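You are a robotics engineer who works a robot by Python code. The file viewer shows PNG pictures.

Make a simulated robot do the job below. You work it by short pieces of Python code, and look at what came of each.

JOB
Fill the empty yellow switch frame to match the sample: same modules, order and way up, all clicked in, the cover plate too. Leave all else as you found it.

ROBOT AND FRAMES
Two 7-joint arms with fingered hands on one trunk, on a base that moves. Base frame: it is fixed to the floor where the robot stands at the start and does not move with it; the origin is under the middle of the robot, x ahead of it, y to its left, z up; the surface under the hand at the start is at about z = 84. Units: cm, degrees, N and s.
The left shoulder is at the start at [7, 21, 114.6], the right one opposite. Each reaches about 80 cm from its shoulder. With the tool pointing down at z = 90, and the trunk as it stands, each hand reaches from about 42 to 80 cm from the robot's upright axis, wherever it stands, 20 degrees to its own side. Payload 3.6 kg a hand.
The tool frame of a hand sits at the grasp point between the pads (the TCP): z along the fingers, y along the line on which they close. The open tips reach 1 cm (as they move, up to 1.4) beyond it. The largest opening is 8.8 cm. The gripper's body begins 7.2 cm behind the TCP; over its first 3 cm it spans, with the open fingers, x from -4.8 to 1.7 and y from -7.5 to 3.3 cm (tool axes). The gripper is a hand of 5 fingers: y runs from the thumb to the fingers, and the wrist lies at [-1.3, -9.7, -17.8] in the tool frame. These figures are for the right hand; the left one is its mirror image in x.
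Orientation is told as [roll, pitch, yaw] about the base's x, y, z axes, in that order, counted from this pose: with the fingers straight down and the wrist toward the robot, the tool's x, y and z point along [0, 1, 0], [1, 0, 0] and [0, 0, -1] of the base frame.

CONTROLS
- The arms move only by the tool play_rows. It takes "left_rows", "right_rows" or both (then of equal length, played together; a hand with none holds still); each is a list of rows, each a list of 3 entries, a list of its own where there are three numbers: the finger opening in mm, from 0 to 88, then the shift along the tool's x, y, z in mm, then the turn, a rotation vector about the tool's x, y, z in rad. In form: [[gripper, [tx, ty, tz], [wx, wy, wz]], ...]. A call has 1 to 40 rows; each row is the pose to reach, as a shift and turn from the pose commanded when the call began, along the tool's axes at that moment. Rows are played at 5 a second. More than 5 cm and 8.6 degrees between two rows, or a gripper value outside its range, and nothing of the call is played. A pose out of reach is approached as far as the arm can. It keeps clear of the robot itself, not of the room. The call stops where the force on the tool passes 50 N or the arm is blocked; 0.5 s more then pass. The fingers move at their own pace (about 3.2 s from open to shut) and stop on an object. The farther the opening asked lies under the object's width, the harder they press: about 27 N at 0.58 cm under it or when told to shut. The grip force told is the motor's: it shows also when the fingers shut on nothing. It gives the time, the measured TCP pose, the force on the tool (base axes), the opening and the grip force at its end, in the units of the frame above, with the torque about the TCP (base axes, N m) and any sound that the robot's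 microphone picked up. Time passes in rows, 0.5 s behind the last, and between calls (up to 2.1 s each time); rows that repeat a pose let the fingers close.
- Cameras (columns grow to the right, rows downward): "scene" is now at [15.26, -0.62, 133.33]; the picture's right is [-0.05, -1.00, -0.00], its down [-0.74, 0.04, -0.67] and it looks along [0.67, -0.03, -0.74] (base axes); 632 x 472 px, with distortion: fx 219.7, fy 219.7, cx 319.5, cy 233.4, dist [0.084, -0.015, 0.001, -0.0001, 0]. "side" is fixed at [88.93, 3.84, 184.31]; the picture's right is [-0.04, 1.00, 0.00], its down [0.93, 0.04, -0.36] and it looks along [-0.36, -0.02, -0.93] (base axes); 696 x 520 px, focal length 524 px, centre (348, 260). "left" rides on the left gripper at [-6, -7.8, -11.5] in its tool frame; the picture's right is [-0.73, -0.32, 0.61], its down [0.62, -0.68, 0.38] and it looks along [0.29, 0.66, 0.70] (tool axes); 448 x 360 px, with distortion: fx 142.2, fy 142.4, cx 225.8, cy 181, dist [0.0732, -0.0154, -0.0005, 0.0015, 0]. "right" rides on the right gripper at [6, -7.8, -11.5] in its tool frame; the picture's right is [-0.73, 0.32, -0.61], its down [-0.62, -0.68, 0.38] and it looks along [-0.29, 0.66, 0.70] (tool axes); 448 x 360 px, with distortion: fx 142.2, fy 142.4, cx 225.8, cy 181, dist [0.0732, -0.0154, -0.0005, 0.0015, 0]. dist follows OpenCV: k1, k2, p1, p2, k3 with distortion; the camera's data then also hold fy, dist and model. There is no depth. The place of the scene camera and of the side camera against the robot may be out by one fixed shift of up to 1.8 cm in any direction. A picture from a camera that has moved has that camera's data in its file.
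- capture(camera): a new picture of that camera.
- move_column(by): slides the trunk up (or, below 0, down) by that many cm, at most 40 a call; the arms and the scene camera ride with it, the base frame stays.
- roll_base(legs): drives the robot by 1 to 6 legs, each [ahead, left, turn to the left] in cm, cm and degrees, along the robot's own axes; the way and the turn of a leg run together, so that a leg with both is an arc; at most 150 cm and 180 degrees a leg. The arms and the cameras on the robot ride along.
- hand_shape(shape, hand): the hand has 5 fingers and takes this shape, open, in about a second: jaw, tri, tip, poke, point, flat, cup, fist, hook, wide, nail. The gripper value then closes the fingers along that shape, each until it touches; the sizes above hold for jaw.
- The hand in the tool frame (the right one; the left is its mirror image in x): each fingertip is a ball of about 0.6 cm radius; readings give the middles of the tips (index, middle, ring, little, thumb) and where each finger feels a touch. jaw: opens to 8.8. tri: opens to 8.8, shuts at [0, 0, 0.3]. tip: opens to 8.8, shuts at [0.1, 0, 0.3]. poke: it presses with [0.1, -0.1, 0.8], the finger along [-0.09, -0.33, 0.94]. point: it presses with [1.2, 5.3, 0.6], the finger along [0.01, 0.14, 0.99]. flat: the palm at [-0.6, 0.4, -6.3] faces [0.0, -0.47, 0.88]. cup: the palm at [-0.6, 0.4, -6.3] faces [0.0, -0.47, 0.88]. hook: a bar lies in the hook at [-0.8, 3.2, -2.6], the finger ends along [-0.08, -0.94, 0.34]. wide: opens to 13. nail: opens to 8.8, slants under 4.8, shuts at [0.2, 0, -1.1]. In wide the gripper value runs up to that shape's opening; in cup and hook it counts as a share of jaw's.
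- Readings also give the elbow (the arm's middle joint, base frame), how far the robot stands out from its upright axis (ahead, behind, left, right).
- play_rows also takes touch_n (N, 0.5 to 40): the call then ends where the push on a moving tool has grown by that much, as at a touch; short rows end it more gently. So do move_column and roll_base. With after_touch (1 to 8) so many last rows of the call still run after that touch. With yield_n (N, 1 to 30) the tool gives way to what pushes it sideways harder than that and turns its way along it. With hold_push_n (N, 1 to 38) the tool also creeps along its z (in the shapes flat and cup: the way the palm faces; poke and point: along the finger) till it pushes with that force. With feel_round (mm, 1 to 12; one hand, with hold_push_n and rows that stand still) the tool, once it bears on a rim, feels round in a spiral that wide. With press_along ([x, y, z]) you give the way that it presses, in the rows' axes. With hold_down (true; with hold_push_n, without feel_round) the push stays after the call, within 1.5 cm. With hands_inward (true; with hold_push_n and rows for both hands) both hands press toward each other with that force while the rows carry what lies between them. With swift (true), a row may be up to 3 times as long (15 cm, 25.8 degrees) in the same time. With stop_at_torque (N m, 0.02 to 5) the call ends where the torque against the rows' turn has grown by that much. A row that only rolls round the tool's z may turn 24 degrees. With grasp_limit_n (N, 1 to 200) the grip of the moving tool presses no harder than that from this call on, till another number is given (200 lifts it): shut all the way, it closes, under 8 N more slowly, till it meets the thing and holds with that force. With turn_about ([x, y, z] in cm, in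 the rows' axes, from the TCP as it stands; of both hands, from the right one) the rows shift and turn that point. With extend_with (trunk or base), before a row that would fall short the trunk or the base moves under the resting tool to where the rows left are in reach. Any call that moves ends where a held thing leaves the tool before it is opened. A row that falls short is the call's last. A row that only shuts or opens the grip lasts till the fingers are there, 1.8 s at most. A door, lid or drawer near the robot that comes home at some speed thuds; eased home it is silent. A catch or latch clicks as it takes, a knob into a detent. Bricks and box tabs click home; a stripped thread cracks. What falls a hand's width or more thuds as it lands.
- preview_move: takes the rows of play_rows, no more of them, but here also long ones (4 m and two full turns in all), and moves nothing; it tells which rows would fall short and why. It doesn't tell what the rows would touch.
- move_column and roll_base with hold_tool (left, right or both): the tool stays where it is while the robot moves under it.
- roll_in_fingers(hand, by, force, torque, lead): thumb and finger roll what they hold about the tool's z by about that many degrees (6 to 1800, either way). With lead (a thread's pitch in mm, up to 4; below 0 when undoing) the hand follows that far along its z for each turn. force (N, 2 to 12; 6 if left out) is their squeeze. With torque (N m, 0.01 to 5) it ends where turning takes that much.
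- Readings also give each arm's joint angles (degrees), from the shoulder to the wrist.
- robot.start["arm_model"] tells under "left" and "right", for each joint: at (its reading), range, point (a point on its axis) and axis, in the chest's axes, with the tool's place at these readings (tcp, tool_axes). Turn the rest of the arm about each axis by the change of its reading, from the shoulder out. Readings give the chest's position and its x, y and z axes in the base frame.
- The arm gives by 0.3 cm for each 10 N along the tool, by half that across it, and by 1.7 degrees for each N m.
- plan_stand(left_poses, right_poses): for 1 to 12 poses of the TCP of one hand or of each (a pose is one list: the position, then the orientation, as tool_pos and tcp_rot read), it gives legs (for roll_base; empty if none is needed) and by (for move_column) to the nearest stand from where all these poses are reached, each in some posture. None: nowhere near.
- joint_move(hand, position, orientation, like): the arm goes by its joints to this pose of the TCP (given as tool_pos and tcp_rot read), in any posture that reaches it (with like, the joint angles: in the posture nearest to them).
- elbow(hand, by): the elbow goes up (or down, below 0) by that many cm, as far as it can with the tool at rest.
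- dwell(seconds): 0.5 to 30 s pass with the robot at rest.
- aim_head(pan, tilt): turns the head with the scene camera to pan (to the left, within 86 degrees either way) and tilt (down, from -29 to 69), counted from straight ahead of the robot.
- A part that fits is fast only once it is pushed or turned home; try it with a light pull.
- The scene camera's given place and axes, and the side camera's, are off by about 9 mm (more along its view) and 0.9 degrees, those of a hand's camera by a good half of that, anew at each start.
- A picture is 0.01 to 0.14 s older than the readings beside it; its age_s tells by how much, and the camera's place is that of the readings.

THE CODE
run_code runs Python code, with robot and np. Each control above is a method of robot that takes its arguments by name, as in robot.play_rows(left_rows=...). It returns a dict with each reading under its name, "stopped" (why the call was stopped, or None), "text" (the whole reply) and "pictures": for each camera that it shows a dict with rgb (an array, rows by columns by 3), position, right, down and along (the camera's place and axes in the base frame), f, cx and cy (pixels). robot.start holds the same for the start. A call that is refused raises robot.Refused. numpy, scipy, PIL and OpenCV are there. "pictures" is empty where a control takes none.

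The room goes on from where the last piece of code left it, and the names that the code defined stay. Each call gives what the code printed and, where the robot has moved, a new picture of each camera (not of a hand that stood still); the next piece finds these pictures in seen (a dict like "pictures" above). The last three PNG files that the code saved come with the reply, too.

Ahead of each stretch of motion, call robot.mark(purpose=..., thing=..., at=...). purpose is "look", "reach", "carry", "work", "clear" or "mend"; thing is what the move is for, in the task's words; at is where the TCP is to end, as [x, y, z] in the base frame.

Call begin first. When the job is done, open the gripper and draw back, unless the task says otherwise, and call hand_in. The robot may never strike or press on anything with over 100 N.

Request:
begin()

```text
The code runs in /workdir/runs/start0.
time: 0.0
left_tool_pos: [55.3, 13.06, 104.77]
left_tcp_rot: [0.1, 0.1, -0.1]
left_ft_force: [0.3, 0.5, 0.1]
left_torque: [0.01, -0.01, -0.01]
left_width: 8.79
left_grasp_force: 0.1
left_shape: jaw
left_fingertips: [[-0.49, 4.89, 0.24], [0.85, 5.03, 0.27], [2.29, 5.0, -0.01], [3.63, 4.83, -1.5], [0.07, -5.02, 0.11]]
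left_joint angles: [100.5, 42.6, -88.2, 108.2, 66.3, -80.9, 67.3]
left_elbow: [31.07, 39.58, 119.16]
right_tool_pos: [39.98, -36.37, 106.79]
right_tcp_rot: [0.2, 0.1, -0.1]
right_ft_force: [-0.2, -0.6, -0.4]
right_torque: [0.02, 0.0, -0.01]
right_width: 8.77
right_grasp_force: 0.0
right_shape: jaw
right_fingertips: [[0.51, 4.94, 0.14], [-0.89, 4.96, 0.32], [-2.31, 4.95, -0.03], [-3.57, 4.89, -1.63], [0.0, -5.0, 0.06]]
right_joint angles: [32.3, 112.9, -22.2, 131.1, 91.0, -54.9, 37.2]
right_elbow: [3.26, -49.43, 125.25]
trunk travel left (down, up): [-68.2, 25.8]
robot x, y, heading: [0.02, -0.27, 0.3]
stands out: [61.7, 26.7, 45.8, 57.4]
chest position: [0.28, -0.11, 114.71]
chest axes: [[1.0, 0.0, -0.0021], [0.0, 1.0, 0.0007], [0.0021, -0.0007, 1.0]]
head pan, tilt: [-3.0, 47.6]
at 0 s; pictures: scene, right, left, side
```

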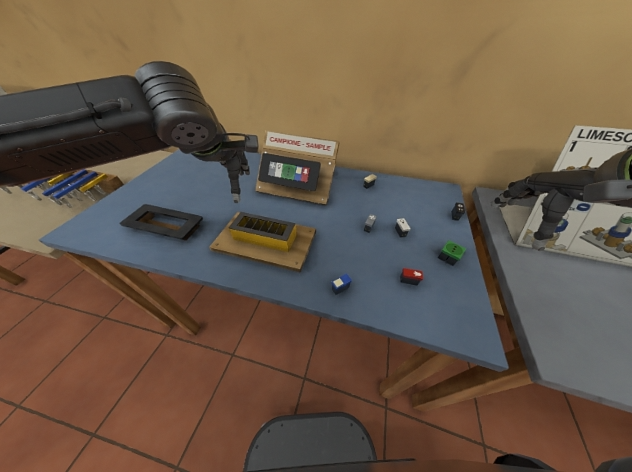

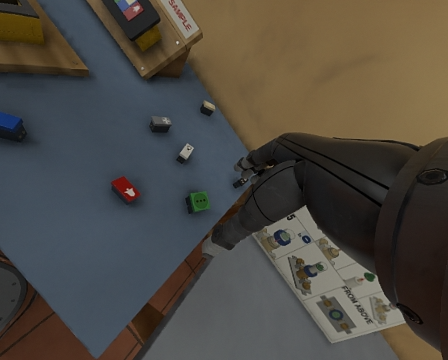

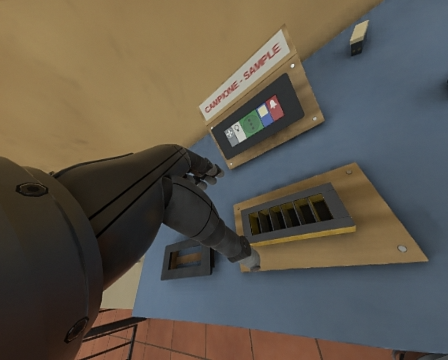

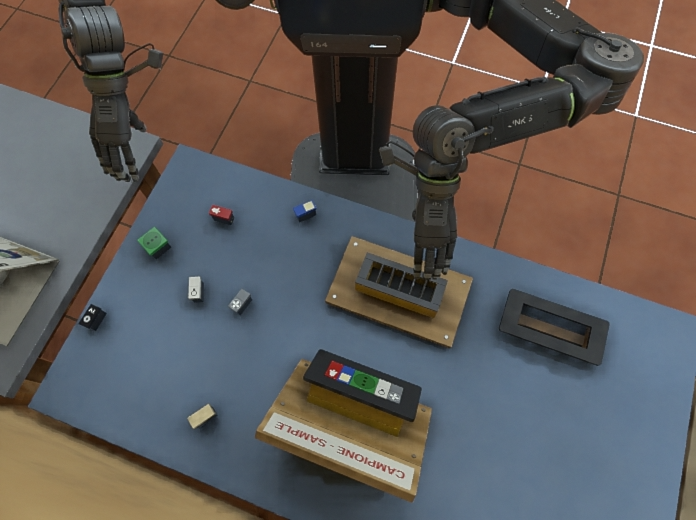

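```python
import cv2, numpy as np
from PIL import Image
S=robot.start
print(S.keys())
P=S['pictures']
for k,p in P.items():
    print(k,{a:b for a,b in p.items() if a!='rgb'})
def crop(p,x0,y0,x1,y1,s,name):
    im=p['rgb'] if isinstance(p,dict) else p
    c=cv2.resize(np.ascontiguousarray(im[y0:y1,x0:x1]),None,fx=s,fy=s,interpolation=cv2.INTER_CUBIC)
    Image.fromarray(c).save(name)
crop(P['side'],60,180,350,450,4,'a.png')
crop(P['side'],280,220,630,450,4,'b.png')
crop(P['left'],180,60,380,260,5,'c.png')
print(S['arm_model'])
```

```text
dict_keys(['stopped', 'text', 'time', 'left_tool_pos', 'left_tcp_rot', 'left_ft_force', 'left_torque', 'left_width', 'left_grasp_force', 'left_shape', 'left_fingertips', 'left_joint angles', 'left_elbow', 'right_tool_pos', 'right_tcp_rot', 'right_ft_force', 'right_torque', 'right_width', 'right_grasp_force', 'right_shape', 'right_fingertips', 'right_joint angles', 'right_elbow', 'trunk travel left (down, up)', 'robot x, y, heading', 'stands out', 'chest position', 'chest axes', 'head pan, tilt', 'pictures', 'arm_model'])
scene {'position': array([ 15.26,  -0.62, 133.33]), 'right': array([-5.200e-02, -9.986e-01, -6.000e-04]), 'down': array([-0.739 ,  0.0389, -0.6726]), 'along': array([ 0.6717, -0.0346, -0.74  ]), 'f': 219.7, 'cx': 319.5, 'cy': 233.4, 'fy': 219.7, 'dist': array([ 0.084 , -0.015 ,  0.001 , -0.0001,  0.    ]), 'model': 'radial', 'age_s': 0.082}
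right {'position': array([ 32.22, -30.61, 118.18]), 'right': array([ 0.3235, -0.7272,  0.6054]), 'down': array([-0.6828, -0.6224, -0.3827]), 'along': array([ 0.6551, -0.2895, -0.6979]), 'f': 142.2, 'cx': 225.8, 'cy': 181.0, 'fy': 142.4, 'dist': array([ 0.0732, -0.0154, -0.0005,  0.0015,  0.    ]), 'model': 'radial', 'age_s': 0.077}
left {'position': array([ 47.37,   6.88, 116.24]), 'right': array([-0.322 , -0.7266, -0.6069]), 'down': array([-0.6832,  0.6221, -0.3822]), 'along': array([ 0.6553,  0.2917, -0.6967]), 'f': 142.2, 'cx': 225.8, 'cy': 181.0, 'fy': 142.4, 'dist': array([ 0.0732, -0.0154, -0.0005,  0.0015,  0.    ]), 'model': 'radial', 'age_s': 0.094}
side {'position': array([ 88.93,   3.84, 184.31]), 'right': array([-0.044,  0.999,  0.   ]), 'down': array([ 0.9324,  0.0411, -0.3591]), 'along': array([-0.3587, -0.0158, -0.9333]), 'f': 524.4, 'cx': 348.0, 'cy': 260.0, 'age_s': 0.065}
{'left': {'at': [100.51, 42.6, -88.25, 108.19, 66.26, -80.9, 67.26], 'range': [[-66.0, 170.0], [-23.0, 147.0], [-147.0, 147.0], [2.0, 144.0], [-164.0, 164.0], [-81.0, 81.0], [-172.0, 172.0]], 'point': [[6.76, 14.32, 0.02], [6.76, 21.11, 0.01], [13.42, 27.34, 1.26], [30.87, 39.74, 4.62], [37.2, 32.46, 6.12], [45.13, 14.43, 8.2], [48.45, 14.43, 3.82]], 'axis': [[0.0, -1.0, 0.0007], [-0.1846, 0.0007, 0.9828], [-0.7235, -0.677, -0.1354], [0.2048, -0.0232, -0.9785], [-0.4005, 0.9102, -0.1054], [-0.735, -0.3878, -0.5561], [-0.6035, 0.0005, 0.7973]], 'slides': [False, False, False, False, False, False, False], 'tcp': [54.86, 13.16, -9.56], 'tool_axes': [[-0.0008, 1.0, -0.0012], [1.0, 0.0008, 0.0022], [0.0022, -0.0012, -1.0]]}, 'right': {'at': [32.29, 112.95, -22.22, 131.09, 91.02, -54.92, 37.21], 'range': [[-66.0, 170.0], [-23.0, 147.0], [-147.0, 147.0], [2.0, 144.0], [-164.0, 164.0], [-81.0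, 81.0], [-172.0, 172.0]], 'point': [[6.76, -14.15, 0.04], [6.76, -20.95, 0.04], [4.83, -29.42, 3.08], [3.17, -49.62, 10.75], [12.64, -47.31, 11.26], [29.81, -37.53, 9.99], [33.13, -37.53, 5.6]], 'axis': [[0.0, -1.0, 0.0007], [-0.8443, -0.0004, -0.5359], [-0.2089, -0.9206, 0.3298], [-0.1376, 0.3616, 0.9221], [0.867, 0.4941, -0.0644], [0.4813, -0.7969, 0.3651], [0.604, -0.0004, -0.797]], 'slides': [False, False, False, False, False, False, False], 'tcp': [39.55, -36.27, -7.77], 'tool_axes': [[0.0009, 1.0, 0.0002], [1.0, -0.0009, 0.0027], [0.0027, 0.0002, -1.0]]}}
at 0 s; pictures: a.png, b.png, c.png
```

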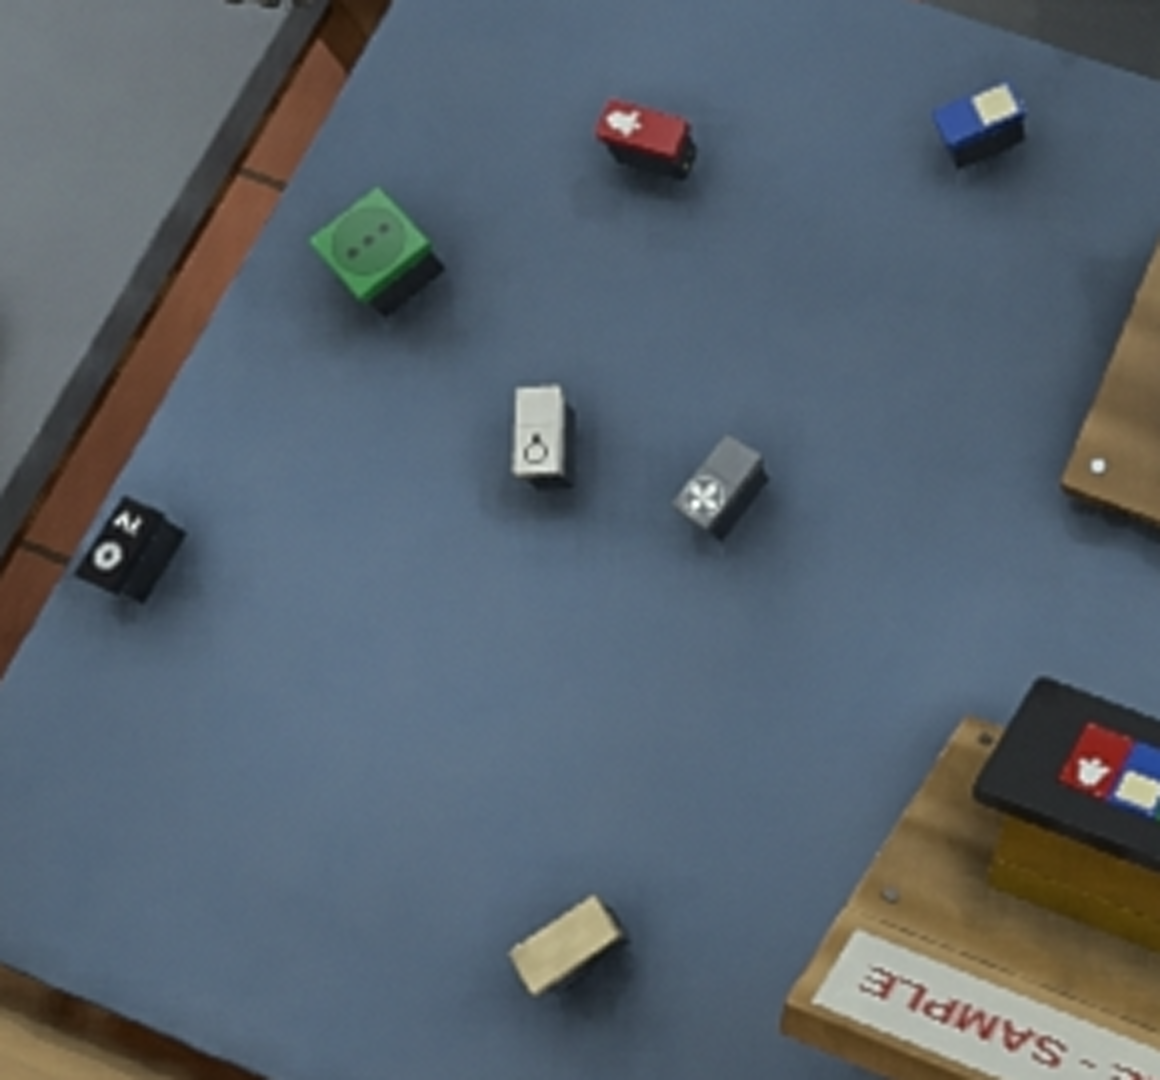

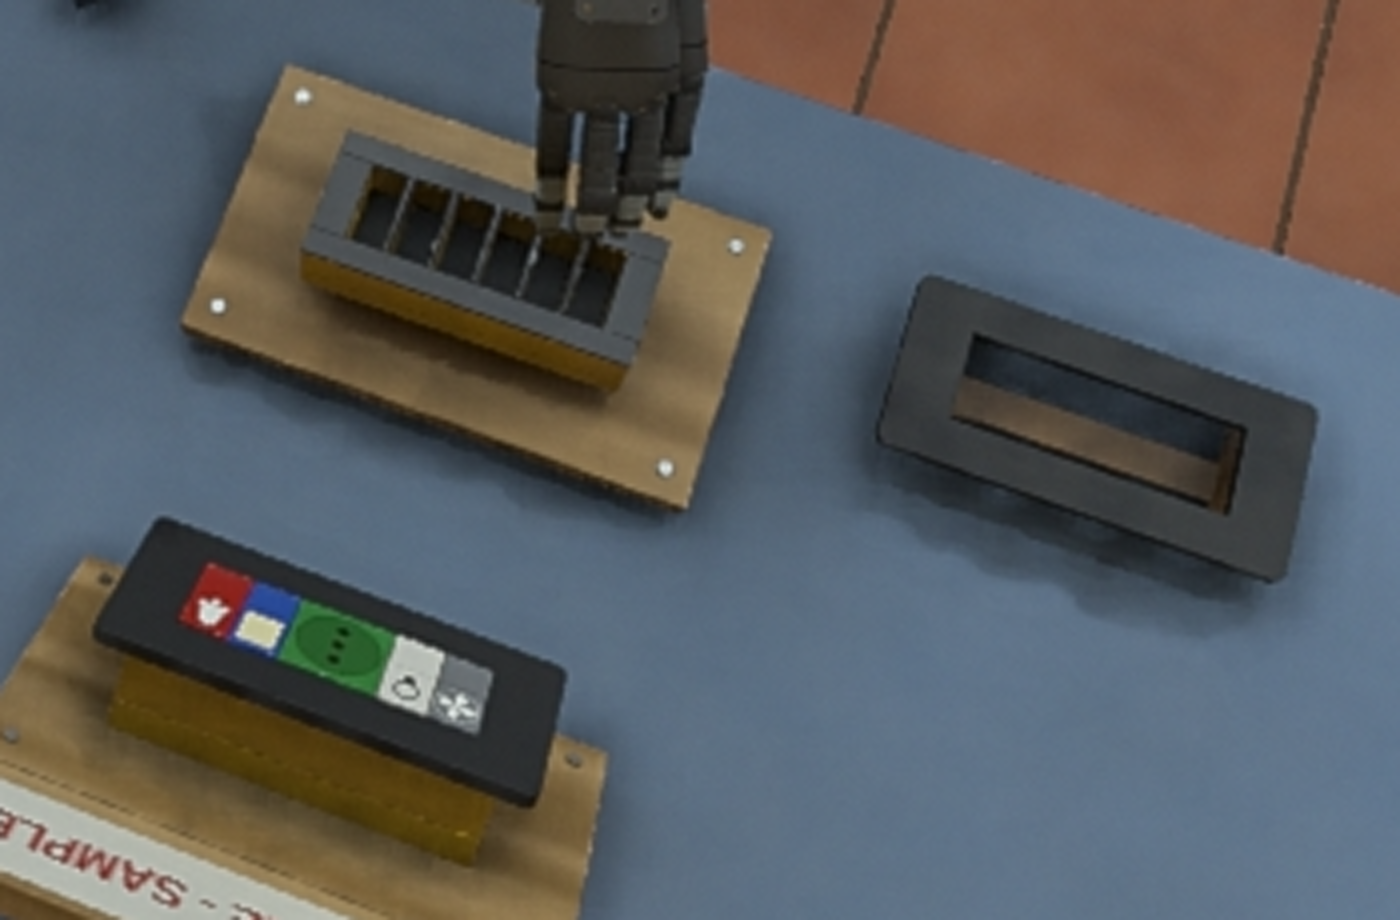

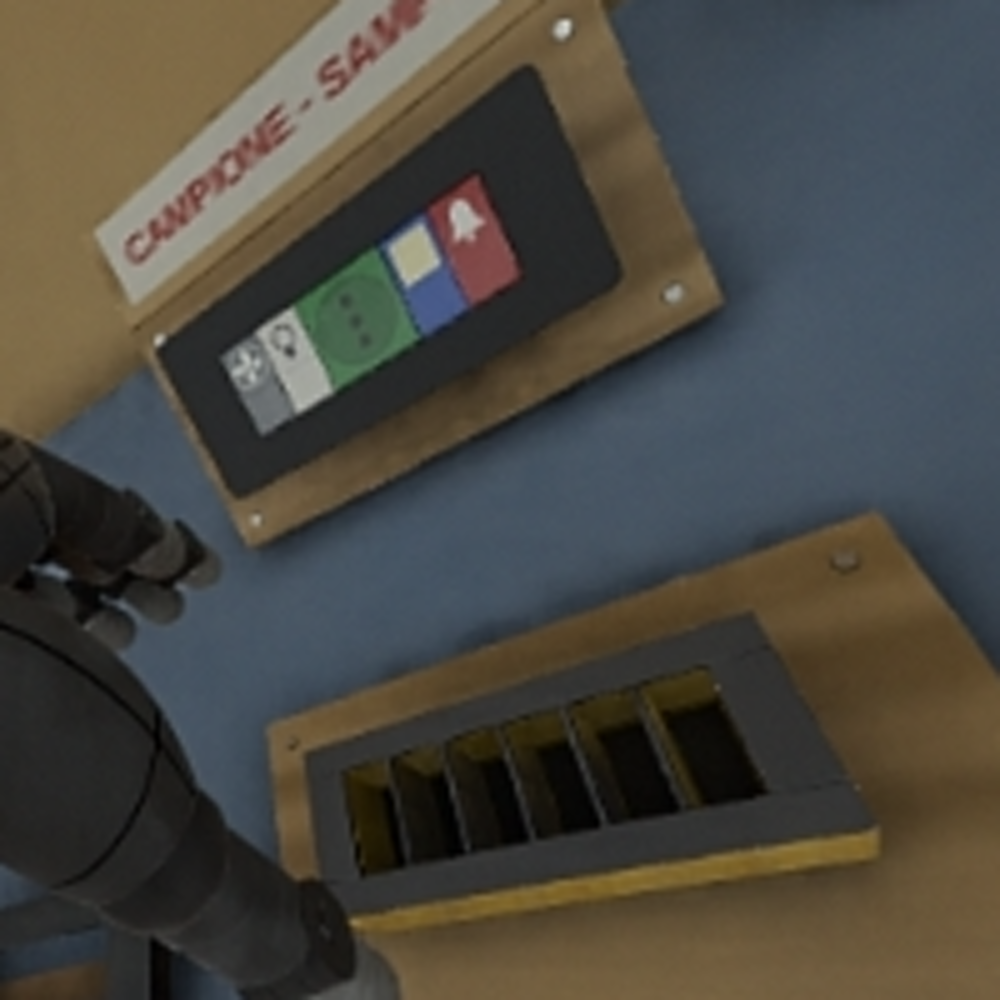

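```python
def cap(cam,n=6):
    ims=[]
    for i in range(n):
        r=robot.capture(camera=cam)
        p=r['pictures'][cam]
        ims.append(p['rgb'].astype(np.float32))
    p=dict(p); p['rgb']=np.clip(np.mean(ims,0)+.5,0,255).astype(np.uint8)
    p['std']=np.std(ims,0).mean()
    return p
P0={c:cap(c) for c in ['scene','side','left','right']}
print({c:P0[c]['std'] for c in P0})
def crop(p,x0,y0,x1,y1,s,name,g=1.0):
    im=p['rgb'] if isinstance(p,dict) else p
    c=cv2.resize(np.ascontiguousarray(im[y0:y1,x0:x1]),None,fx=s,fy=s,interpolation=cv2.INTER_CUBIC)
    c=(255*(c/255.)**g).astype(np.uint8)
    Image.fromarray(c).save(name)
crop(P0['scene'],110,180,330,280,6,'a.png',.7)
crop(P0['scene'],320,160,480,300,7,'b.png',.7)
crop(P0['right'],0,80,230,230,6,'c.png',.7)
```

```text
{'scene': np.float32(0.6634024), 'side': np.float32(0.67627496), 'left': np.float32(2.6476483), 'right': np.float32(2.448906)}
at 0 s; pictures: a.png, b.png, c.png
```

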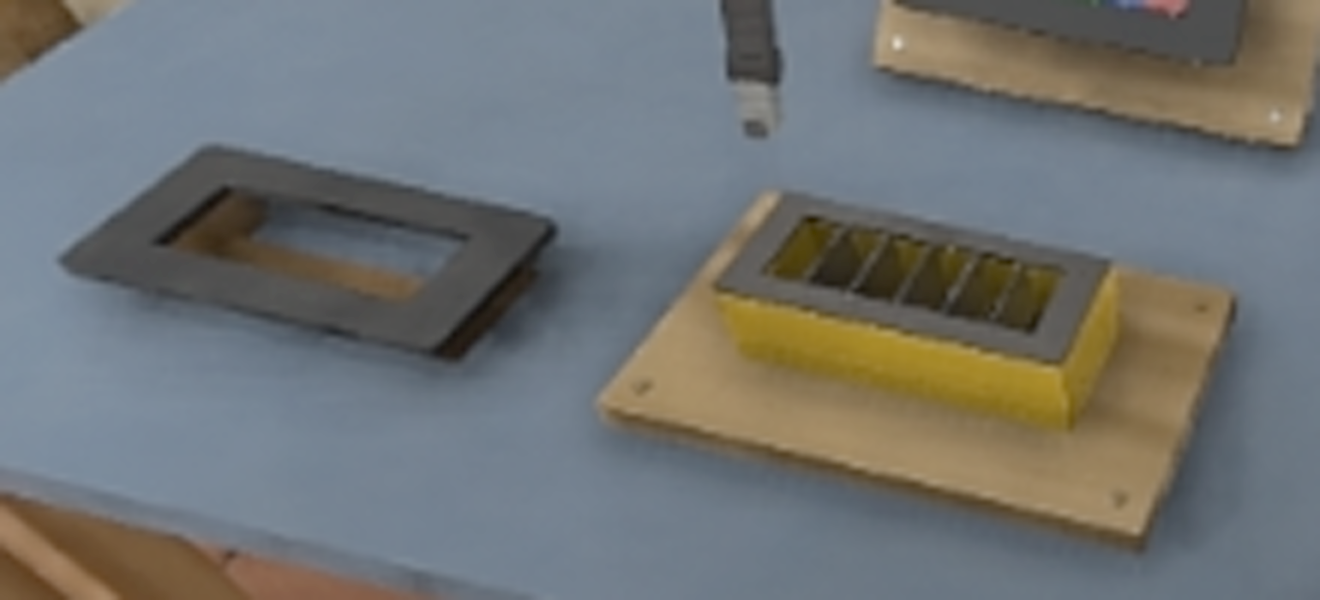

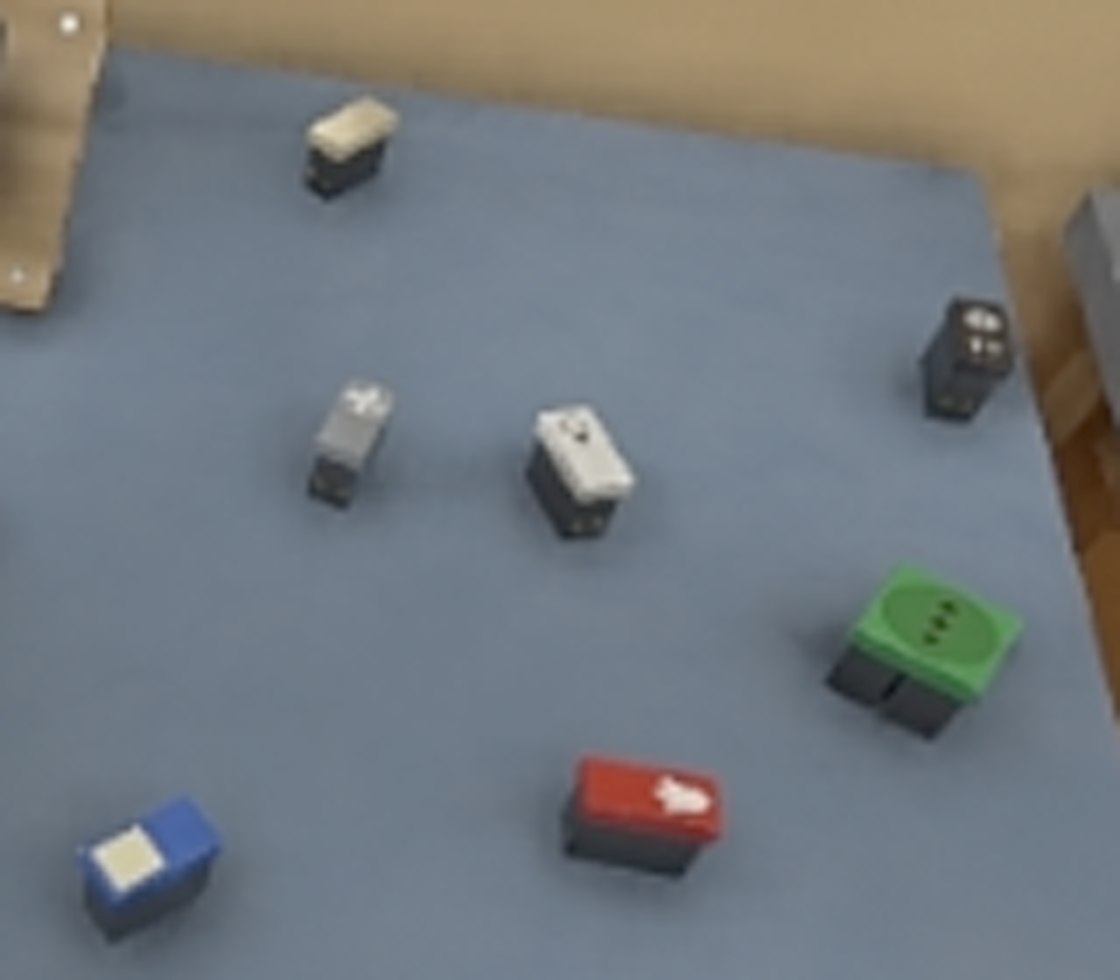

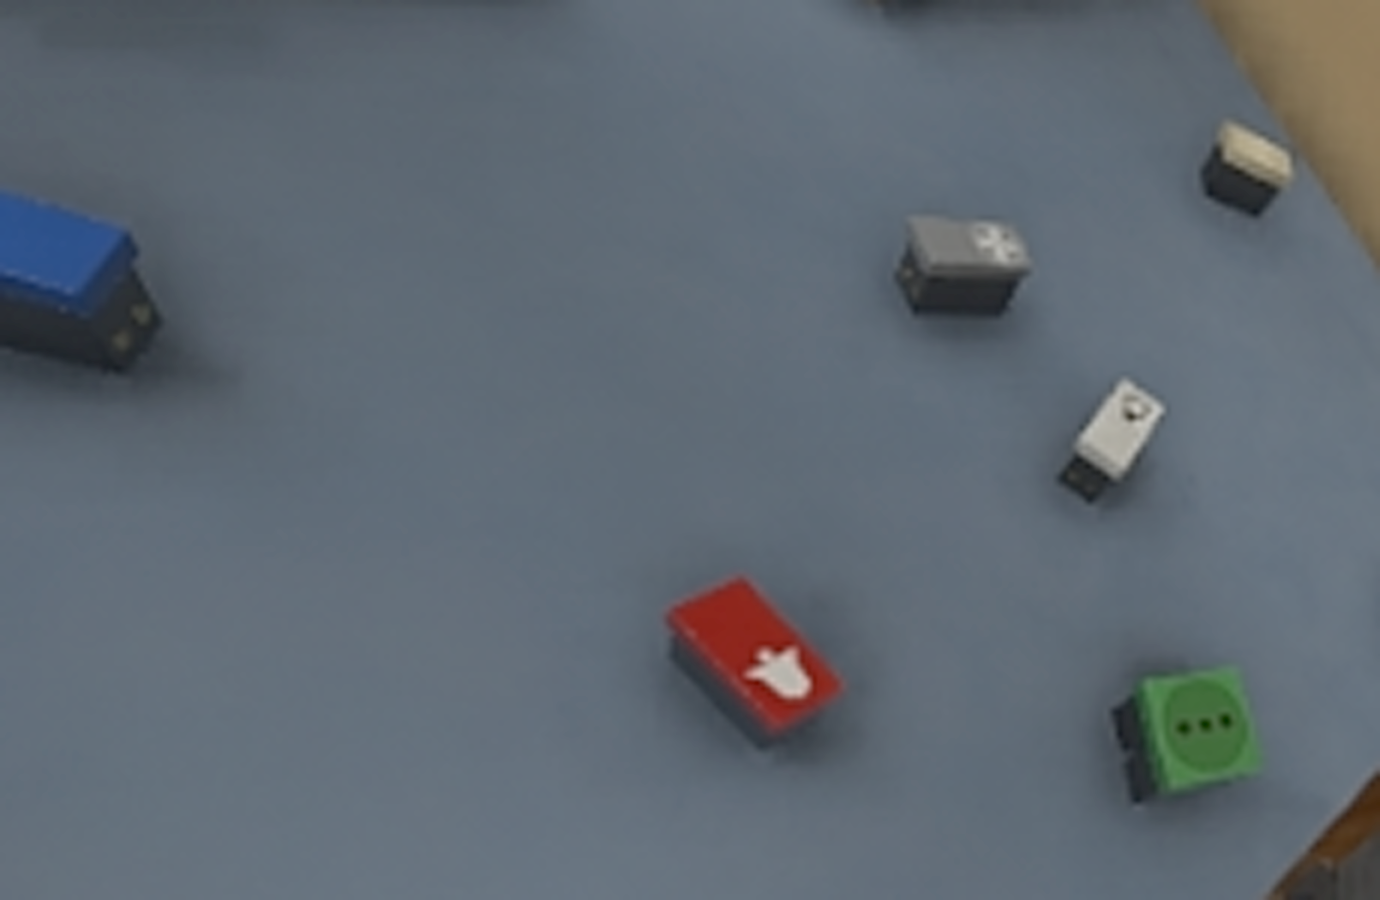

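```python
from scipy.spatial.transform import Rotation as Rot
from scipy.optimize import least_squares
def camR(p): 
    M=np.array([p['right'],p['down'],p['along']]).T
    u,s,vt=np.linalg.svd(M); return u@vt
def camK(p): return np.array([[p['f'],0,p['cx']],[0,p.get('fy',p['f']),p['cy']],[0,0,1.]])
def camD(p): return np.array(p.get('dist',np.zeros(5)),float)
def proj(p,X,R=None,c=None):
    R=camR(p) if R is None else R; c=np.array(p['position']) if c is None else c
    Y=(np.atleast_2d(X)-c)@R
    x=Y[:,0]/Y[:,2]; y=Y[:,1]/Y[:,2]; k1,k2,p1,p2,k3=camD(p)
    r2=x*x+y*y; f=1+k1*r2+k2*r2*r2+k3*r2**3
    xd=x*f+2*p1*x*y+p2*(r2+2*x*x); yd=y*f+p1*(r2+2*y*y)+2*p2*x*y
    K=camK(p)
    return np.stack([K[0,0]*xd+K[0,2],K[1,1]*yd+K[1,2]],1)
def ray(p,uv):
    n=cv2.undistortPointsIter(np.array(uv,float).reshape(-1,1,2),camK(p),camD(p),None,None,(3,100,1e-9)).reshape(-1,2) if hasattr(cv2,'undistortPointsIter') else cv2.undistortPoints(np.array(uv,float).reshape(-1,1,2),camK(p),camD(p)).reshape(-1,2)
    d=np.c_[n,np.ones(len(n))]@camR(p).T
    return d/np.linalg.norm(d,axis=1)[:,None]
def onz(p,uv,z):
    d=ray(p,uv); c=np.array(p['position'])
    return c+d*((z-c[2])/d[:,2])[:,None]
def tri(obs):
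    A=np.zeros((3,3));b=np.zeros(3)
    for p,uv in obs:
        d=ray(p,uv)[0]; M=np.eye(3)-np.outer(d,d); A+=M; b+=M@np.array(p['position'])
    X=np.linalg.solve(A,b)
    return X,[np.round(proj(p,X)[0]-uv,1) for p,uv in obs]
np.set_printoptions(precision=2,suppress=True,linewidth=150)
P0={c:cap(c,12) for c in ['scene','side','left','right']}
crop(P0['side'],130,190,260,325,8,'a.png',.55)
crop(P0['side'],315,228,485,355,8,'b.png',.7)
crop(P0['left'],150,150,440,290,5,'c.png',.6)
```

```text
at 0 s; pictures: a.png, b.png, c.png
```

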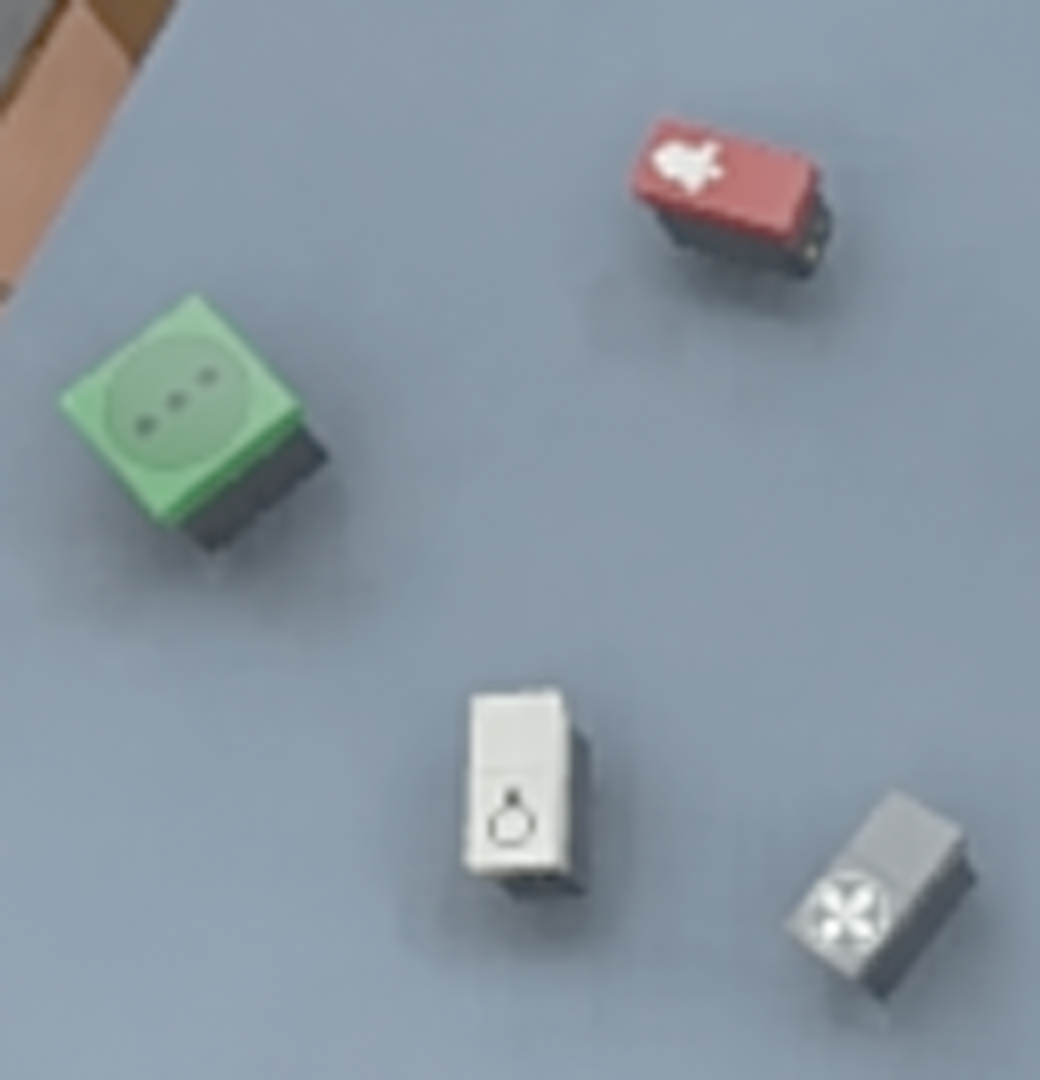

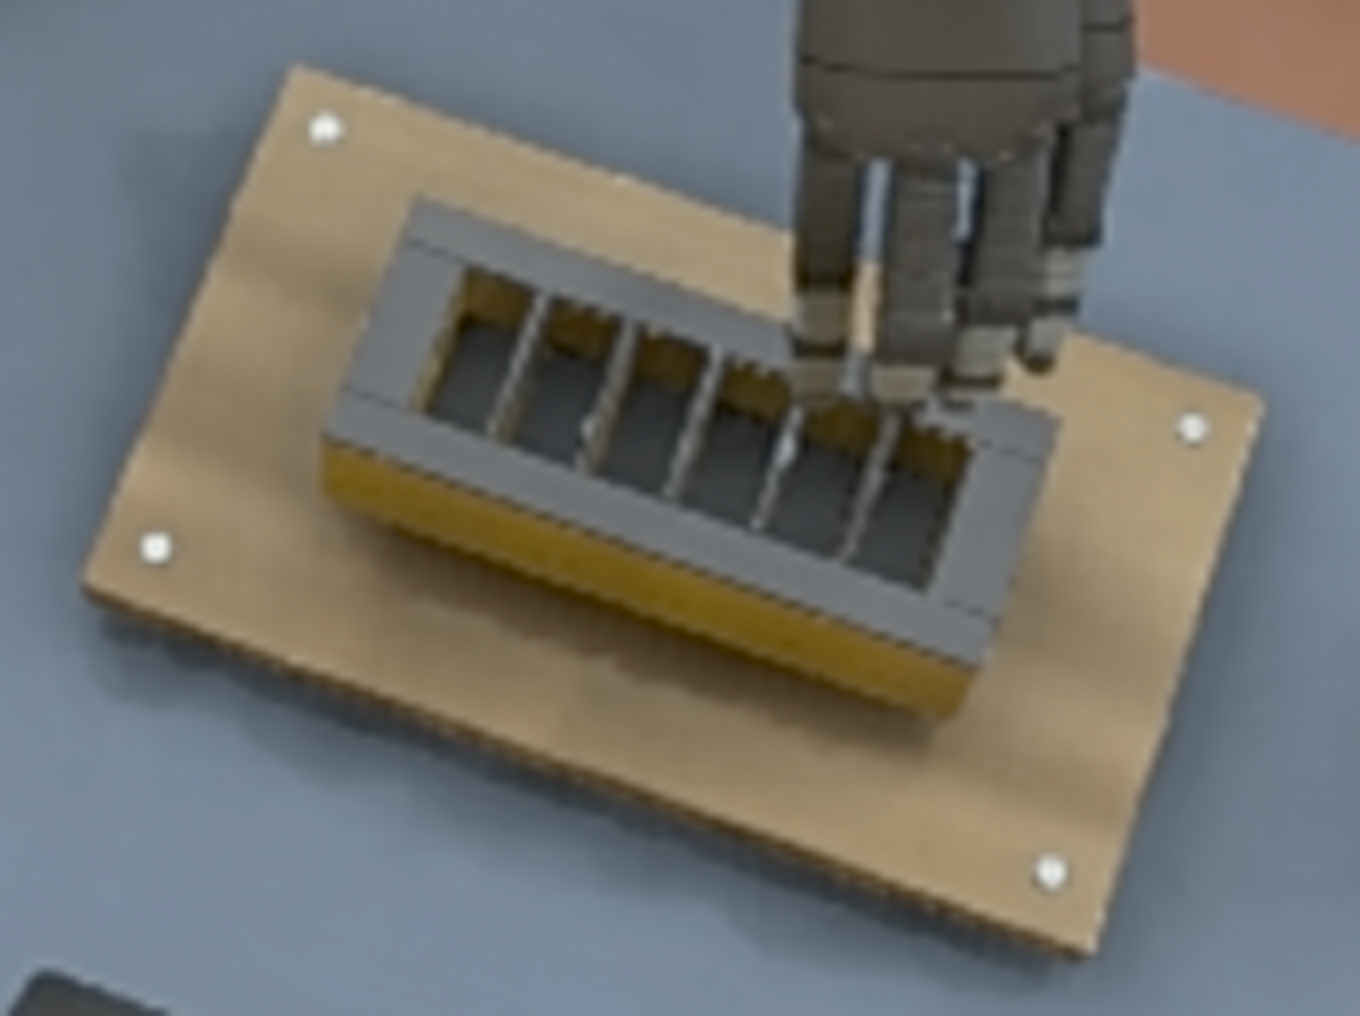

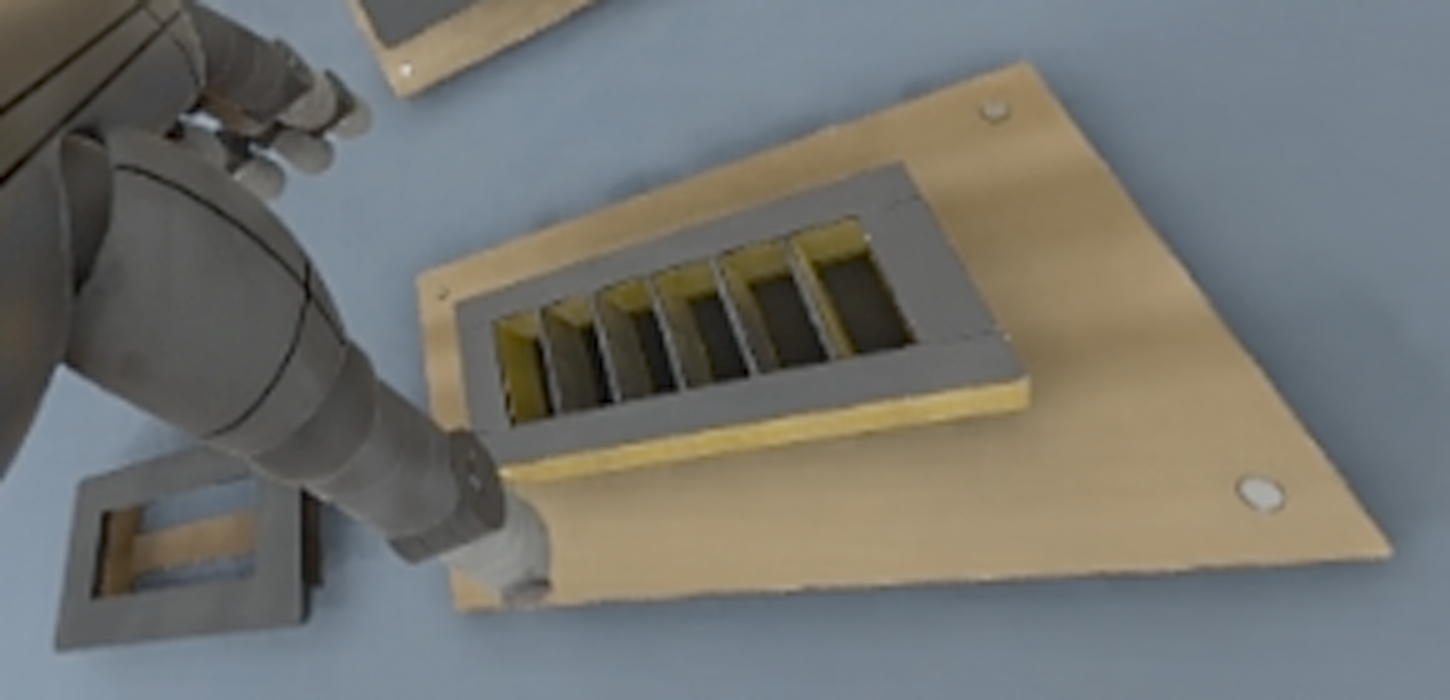

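```python
OBS=[]  # (picture key, name, uv, sigma)
PIC={'scene0':('scene',P0['scene']),'side0':('side',P0['side']),'left0':('left',P0['left']),'right0':('right',P0['right'])}
def add(key,x0,y0,s,d,sig=0.4):
    for n,(X,Y) in d.items(): OBS.append((key,n,np.array([x0+X/s-.5,y0+Y/s-.5]),sig))
add('side0',315,228,8,dict(sNR=(325,128),sNL=(1192,427),sFR=(155,548),sFL=(1051,872)),.2)
add('side0',315,228,8,dict(bNR=(293,63),bNL=(1266,398),bFR=(80,583),bFL=(1096,951),fNR=(417,197),fNL=(1059,424),fFR=(321,433),fFL=(980,668),oNR=(466,266),oNL=(973,447),oFR=(411,411),oFL=(927,592)))
add('left0',150,150,5,dict(sNR=(1261,494),sFR=(994,109),sFL=(441,292)),.25)
add('left0',150,150,5,dict(bNR=(1394,551),bFR=(1028,61),bFL=(416,274),bNL=(456,610),fNR=(1028,376),fFR=(901,160),fFL=(455,303),oNR=(917,342),oFR=(858,215),oFL=(494,320),oNL=(511,426),
   mNL=(405,70),wFL=(102,511),wNL=(92,599),wNR=(254,576)))
add('left0',180,60,5,dict(mNR=(672,293),mFR=(562,28),mFL=(159,341),smg=(355,321)))
add('scene0',110,180,6,dict(sNL=(643,386),sNR=(1120,498),sFR=(1202,306),mNL=(897,43),mNR=(1275,116)),.3)
add('scene0',110,180,6,dict(bNL=(597,405),bNR=(1143,537),bFR=(1234,291),fNL=(714,288),fNR=(1062,365),fFR=(1113,260),fFL=(785,192),oNL=(765,274),oNR=(1034,333),oFR=(1064,268),oFL=(805,215),
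   wFL=(222,185),wFR=(472,236),wNR=(412,303),wNL=(151,244)))
add('side0',280,220,4,dict(mNR=(105,579),mNL=(574,760),mFR=(10,735),smg=(339,646),wNR=(973,334),wNL=(1246,428),wFL=(1229,515),wFR=(950,417)))
add('side0',130,190,8,dict(rTR=(660,117),rTL=(630,187),rBR=(815,160),rBL=(785,232),gC=(177,401),gBR=(195,293),gBL=(299,408),gTL=(161,515),gTR=(58,402),
   hBR=(472,694),hBL=(561,689),hTL=(562,866),hTR=(467,868),yBR=(895,790),yBL=(962,832),yTL=(853,977),yTR=(786,932)),.5)
add('scene0',320,160,7,dict(rBL=(583,757),rTL=(718,772),rTR=(720,832),rBR=(578,812),gC=(941,622),gTL=(903,565),gTR=(1022,617),gBR=(977,692),gBL=(852,632),
   hTL=(537,413),hTR=(588,404),hBR=(635,480),hBL=(580,492),yTL=(351,379),yTR=(394,385),yBR=(365,452),yBL=(317,443),mFR=(69,22),eC=(352,124),
   uTR=(79,850),uTL=(118,902),uBL=(222,843),uBR=(187,796)),.5)
add('right0',0,80,6,dict(rBL=(742,576),rTL=(845,686),rTR=(777,730),rBR=(666,613),gC=(1205,724),gBL=(1140,678),gTL=(1238,667),gTR=(1263,771),gBR=(1168,790),
   hTL=(1126,378),hTR=(1166,408),hBR=(1118,472),hBL=(1077,443),yBL=(908,215),yTL=(1010,222),yTR=(1031,264),yBR=(922,264),eC=(1257,150),uBL=(72,297),uBR=(131,234)),.5)
add('side0',60,180,4,dict(eC=(566,945),uTL=(1008,82),uTR=(1025,113),uBR=(950,144),uBL=(933,111)),.5)
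def corr(p,e):
    R=camR(p); q=dict(p); R2=R@Rot.from_rotvec(e[3:]).as_matrix()
    q['position']=np.array(p['position'])+R@e[:3]; q['right'],q['down'],q['along']=R2.T
    return q
CAMS=['scene','side','left','right']
SIG={'scene':[1,1,1.2,.012,.012,.012],'side':[1,1,1.2,.012,.012,.012],'left':[.3,.3,.4,.006,.006,.006],'right':[.3,.3,.4,.006,.006,.006]}
def BA():
    names=sorted({o[1] for o in OBS}); names=[n for n in names if sum(o[1]==n for o in OBS)>1]
    X0=np.array([tri([(PIC[o[0]][1],o[2]) for o in OBS if o[1]==n])[0] for n in names])
    idx={n:i for i,n in enumerate(names)}
    G={k:[o for o in OBS if o[0]==k and o[1] in idx] for k in PIC}
    def res(v):
        E={c:v[6*i:6*i+6] for i,c in enumerate(CAMS)}; X=v[24:].reshape(-1,3); r=[]
        for k,g in G.items():
            if not g: continue
            c,p=PIC[k]; q=corr(p,E[c])
            r.append(((proj(q,X[[idx[o[1]] for o in g]])-np.array([o[2] for o in g]))/np.array([o[3] for o in g])[:,None]).ravel())
        for c in CAMS: r.append(E[c]/SIG[c])
        return np.concatenate(r)
    s=least_squares(res,np.r_[np.zeros(24),X0.ravel()],loss='soft_l1',f_scale=2,x_scale='jac')
    E={c:s.x[6*i:6*i+6] for i,c in enumerate(CAMS)}
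    print('rms',np.sqrt(np.mean(s.fun**2)))
    for c in CAMS: print(c,E[c][:3],np.degrees(E[c][3:]))
    return E,dict(zip(names,s.x[24:].reshape(-1,3)))
E,X=BA()
for n in X: print(n,X[n])
```

```text
rms 0.5585070046204147
scene [ 1.17 -0.04 -0.49] [-0.14  0.64 -0.59]
side [-0.49 -0.74  0.38] [-0.21 -0.65  0.22]
left [-0.34 -0.28  0.09] [-0.    0.07 -0.05]
right [-0.31  0.22  0.05] [ 0.01 -0.26 -0.11]
bFL [67.59 20.54 86.75]
bFR [59.56 -3.66 86.63]
bNL [53.7  25.07 86.58]
bNR [45.69  0.87 86.5 ]
eC [ 82.12 -23.99  88.56]
fFL [62.17 17.28 91.42]
fFR [57.17  2.08 91.46]
fNL [56.18 19.24 91.31]
fNR [51.08  4.06 91.35]
gBL [ 49.05 -35.62  88.45]
gBR [ 46.07 -38.76  88.5 ]
gC [ 49.06 -38.67  88.72]
gTL [ 52.06 -38.63  88.61]
gTR [ 49.15 -41.74  88.57]
hBL [ 56.18 -27.98  88.51]
hBR [ 56.42 -30.06  88.7 ]
hTL [ 60.65 -27.42  88.6 ]
hTR [ 60.84 -29.57  88.79]
mFR [80.04 -8.9  95.76]
mNL [79.26 15.15 87.43]
mNR [72.16 -6.28 87.38]
oFL [60.46 16.06 91.54]
oFR [56.49  4.08 91.54]
oNL [56.82 17.26 91.39]
oNR [52.84  5.33 91.44]
rBL [ 43.81 -24.06  88.62]
rBR [ 41.8  -23.52  88.47]
rTL [ 42.76 -28.21  88.77]
rTR [ 40.72 -27.72  88.53]
sFL [65.77 19.56 86.85]
sFR [58.71 -1.88 86.76]
sNL [54.58 23.24 86.77]
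sNR [47.47  1.81 86.69]
smg [75.84  4.41 95.53]
uBL [ 40.8  -11.13  88.66]
uBR [ 42.68 -10.22  88.6 ]
uTL [38.92 -7.49 88.43]
uTR [40.74 -6.44 88.61]
wFL [67.16 45.09 88.09]
wFR [63.1  32.63 88.16]
wNL [63.04 46.33 88.09]
wNR [58.94 34.04 88.02]
yBL [ 59.41 -17.85  88.68]
yBR [ 58.37 -19.57  88.63]
yTL [ 63.07 -20.01  88.72]
yTR [ 62.1  -21.72  88.83]
at 0 s; pictures: none, as the robot has not moved
```

```python
R0=np.array([[0,1,0],[1,0,0],[0,0,-1.]]).T
def Rt(rpy): return Rot.from_euler('xyz',rpy,degrees=True).as_matrix()@R0
def rpy_of(R): return Rot.from_matrix(R@R0.T).as_euler('xyz',degrees=True)
AM=S['arm_model']
def FK(h,q):
    m=AM[h]; R=np.eye(3); t=np.zeros(3); pts=[]
    for i in range(7):
        a=np.array(m['axis'][i]); a=a/np.linalg.norm(a); p=np.array(m['point'][i])
        pts.append(R@p+t)
        Ri=cv2.Rodrigues(a*np.radians(q[i]-m['at'][i]))[0]
        t=R@(p-Ri@p)+t; R=R@Ri
    return R@np.array(m['tcp'])+t, R@np.array(m['tool_axes']).T, pts
def IK(h,pos,R,chest=np.array([.28,-.11,114.71]),q0=None,n=6):
    rg=np.array(AM[h]['range']); mid=rg.mean(1); hw=(rg[:,1]-rg[:,0])/2; out=[]
    rs=np.random.RandomState(0)
    for k in range(n):
        qs=np.clip(AM[h]['at'] if q0 is None else q0,rg[:,0]+1,rg[:,1]-1) if k==0 else mid+hw*rs.uniform(-.7,.7,7)
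        def f(q):
            p,Rq,_=FK(h,q)
            return np.r_[p+chest-pos,30*cv2.Rodrigues(Rq@R.T)[0].ravel(),.3*((q-mid)/hw)**4]
        s=least_squares(f,qs,bounds=(rg[:,0],rg[:,1]),max_nfev=80)
        out.append((round(float(np.linalg.norm(s.fun[:6])),2),np.round(s.x)))
    return out
MOD={}
for k,nm in [('y','grey'),('h','white'),('g','green'),('u','blue'),('r','red')]:
    c=np.array([X[k+a] for a in ['TL','TR','BR','BL']]); up=(c[0]+c[1]-c[2]-c[3])/2; lf=(c[0]+c[3]-c[1]-c[2])/2
    MOD[nm]=(c.mean(0),np.degrees(np.arctan2(up[1],up[0])))
    print(nm,MOD[nm],np.linalg.norm(up),np.linalg.norm(lf))
for nm,(c,y) in MOD.items():
    print(nm,IK('right',c-[0,0,.5],Rt([0,0,y]),n=1))
for p in [[58.3,15.7,92],[55,5.6,92],[58.3,15.7,98]]:
    print(p,IK('right',np.array(p),Rt([0,0,-18]),n=1),IK('left',np.array(p),Rt([0,0,-18]),n=1))
print(IK('left',np.array([63,39.5,88]),Rt([0,0,-18]),n=1))
r=robot.plan_stand(right_poses=[[*map(float,c-[0,0,.5]),0,0,float(y)] for c,y in MOD.values()]+[[58.3,15.7,92,0,0,-18],[58.3,15.7,99,0,0,-18],[55,5.6,99,0,0,-18]],left_poses=[[63,39.5,88,0,0,-18],[56.7,10.7,92,0,0,-18]])
print(r['text'])
```

```text
grey (array([ 60.74, -19.79,  88.72]), np.float64(-30.211808851451718)) 4.284076559318613 1.9825311653883868
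white (array([ 58.52, -28.76,  88.65]), np.float64(6.775199658481854)) 4.480341137189837 2.1339463917841153
green (array([ 49.08, -38.69,  88.53]), np.float64(-44.516609072142316)) 4.271776855929843 4.28918598147366
blue (array([40.78, -8.82, 88.57]), np.float64(117.18394721257341)) 4.167977336207728 2.0952893618119135
red (array([ 42.28, -25.88,  88.6 ]), np.float64(-104.32525544908584)) 4.303330684264895 2.095883724450259
grey [(0.0, array([ 100.,   33., -121.,   92.,   58.,  -67.,  102.]))]
white [(0.0, array([ 75.,  60., -86.,  97.,  59., -51.,  40.]))]
green [(0.01, array([  98.,   72., -117.,  114.,   46.,  -74.,   99.]))]
blue [(0.0, array([  85.,   45., -100.,  106.,  117.,  -60.,  -68.]))]
red [(1.64, array([-61., 147.,  35., 115.,  95., -81., 172.]))]
[58.3, 15.7, 92] [(24.35, array([-66., 147.,  64., 117.,  61., -57., 110.]))] [(0.0, array([ 88.,  47., -96., 100.,  62., -54.,  46.]))]
[55, 5.6, 92] [(15.49, array([-66., 147.,  61., 118.,  61., -62., 111.]))] [(0.0, array([  95.,   34., -105.,  105.,   56.,  -58.,   67.]))]
[58.3, 15.7, 98] [(22.95, array([-66., 147.,  70., 115.,  65., -61., 106.]))] [(0.0, array([  99.,   47., -101.,  101.,   71.,  -56.,   44.]))]
[(0.0, array([ 71.,  57., -76.,  67.,  89., -48., -12.]))]
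legs: [[7.5, 7.5, 0.0]]
by: 0.0
at 0 s; pictures: scene, side
```

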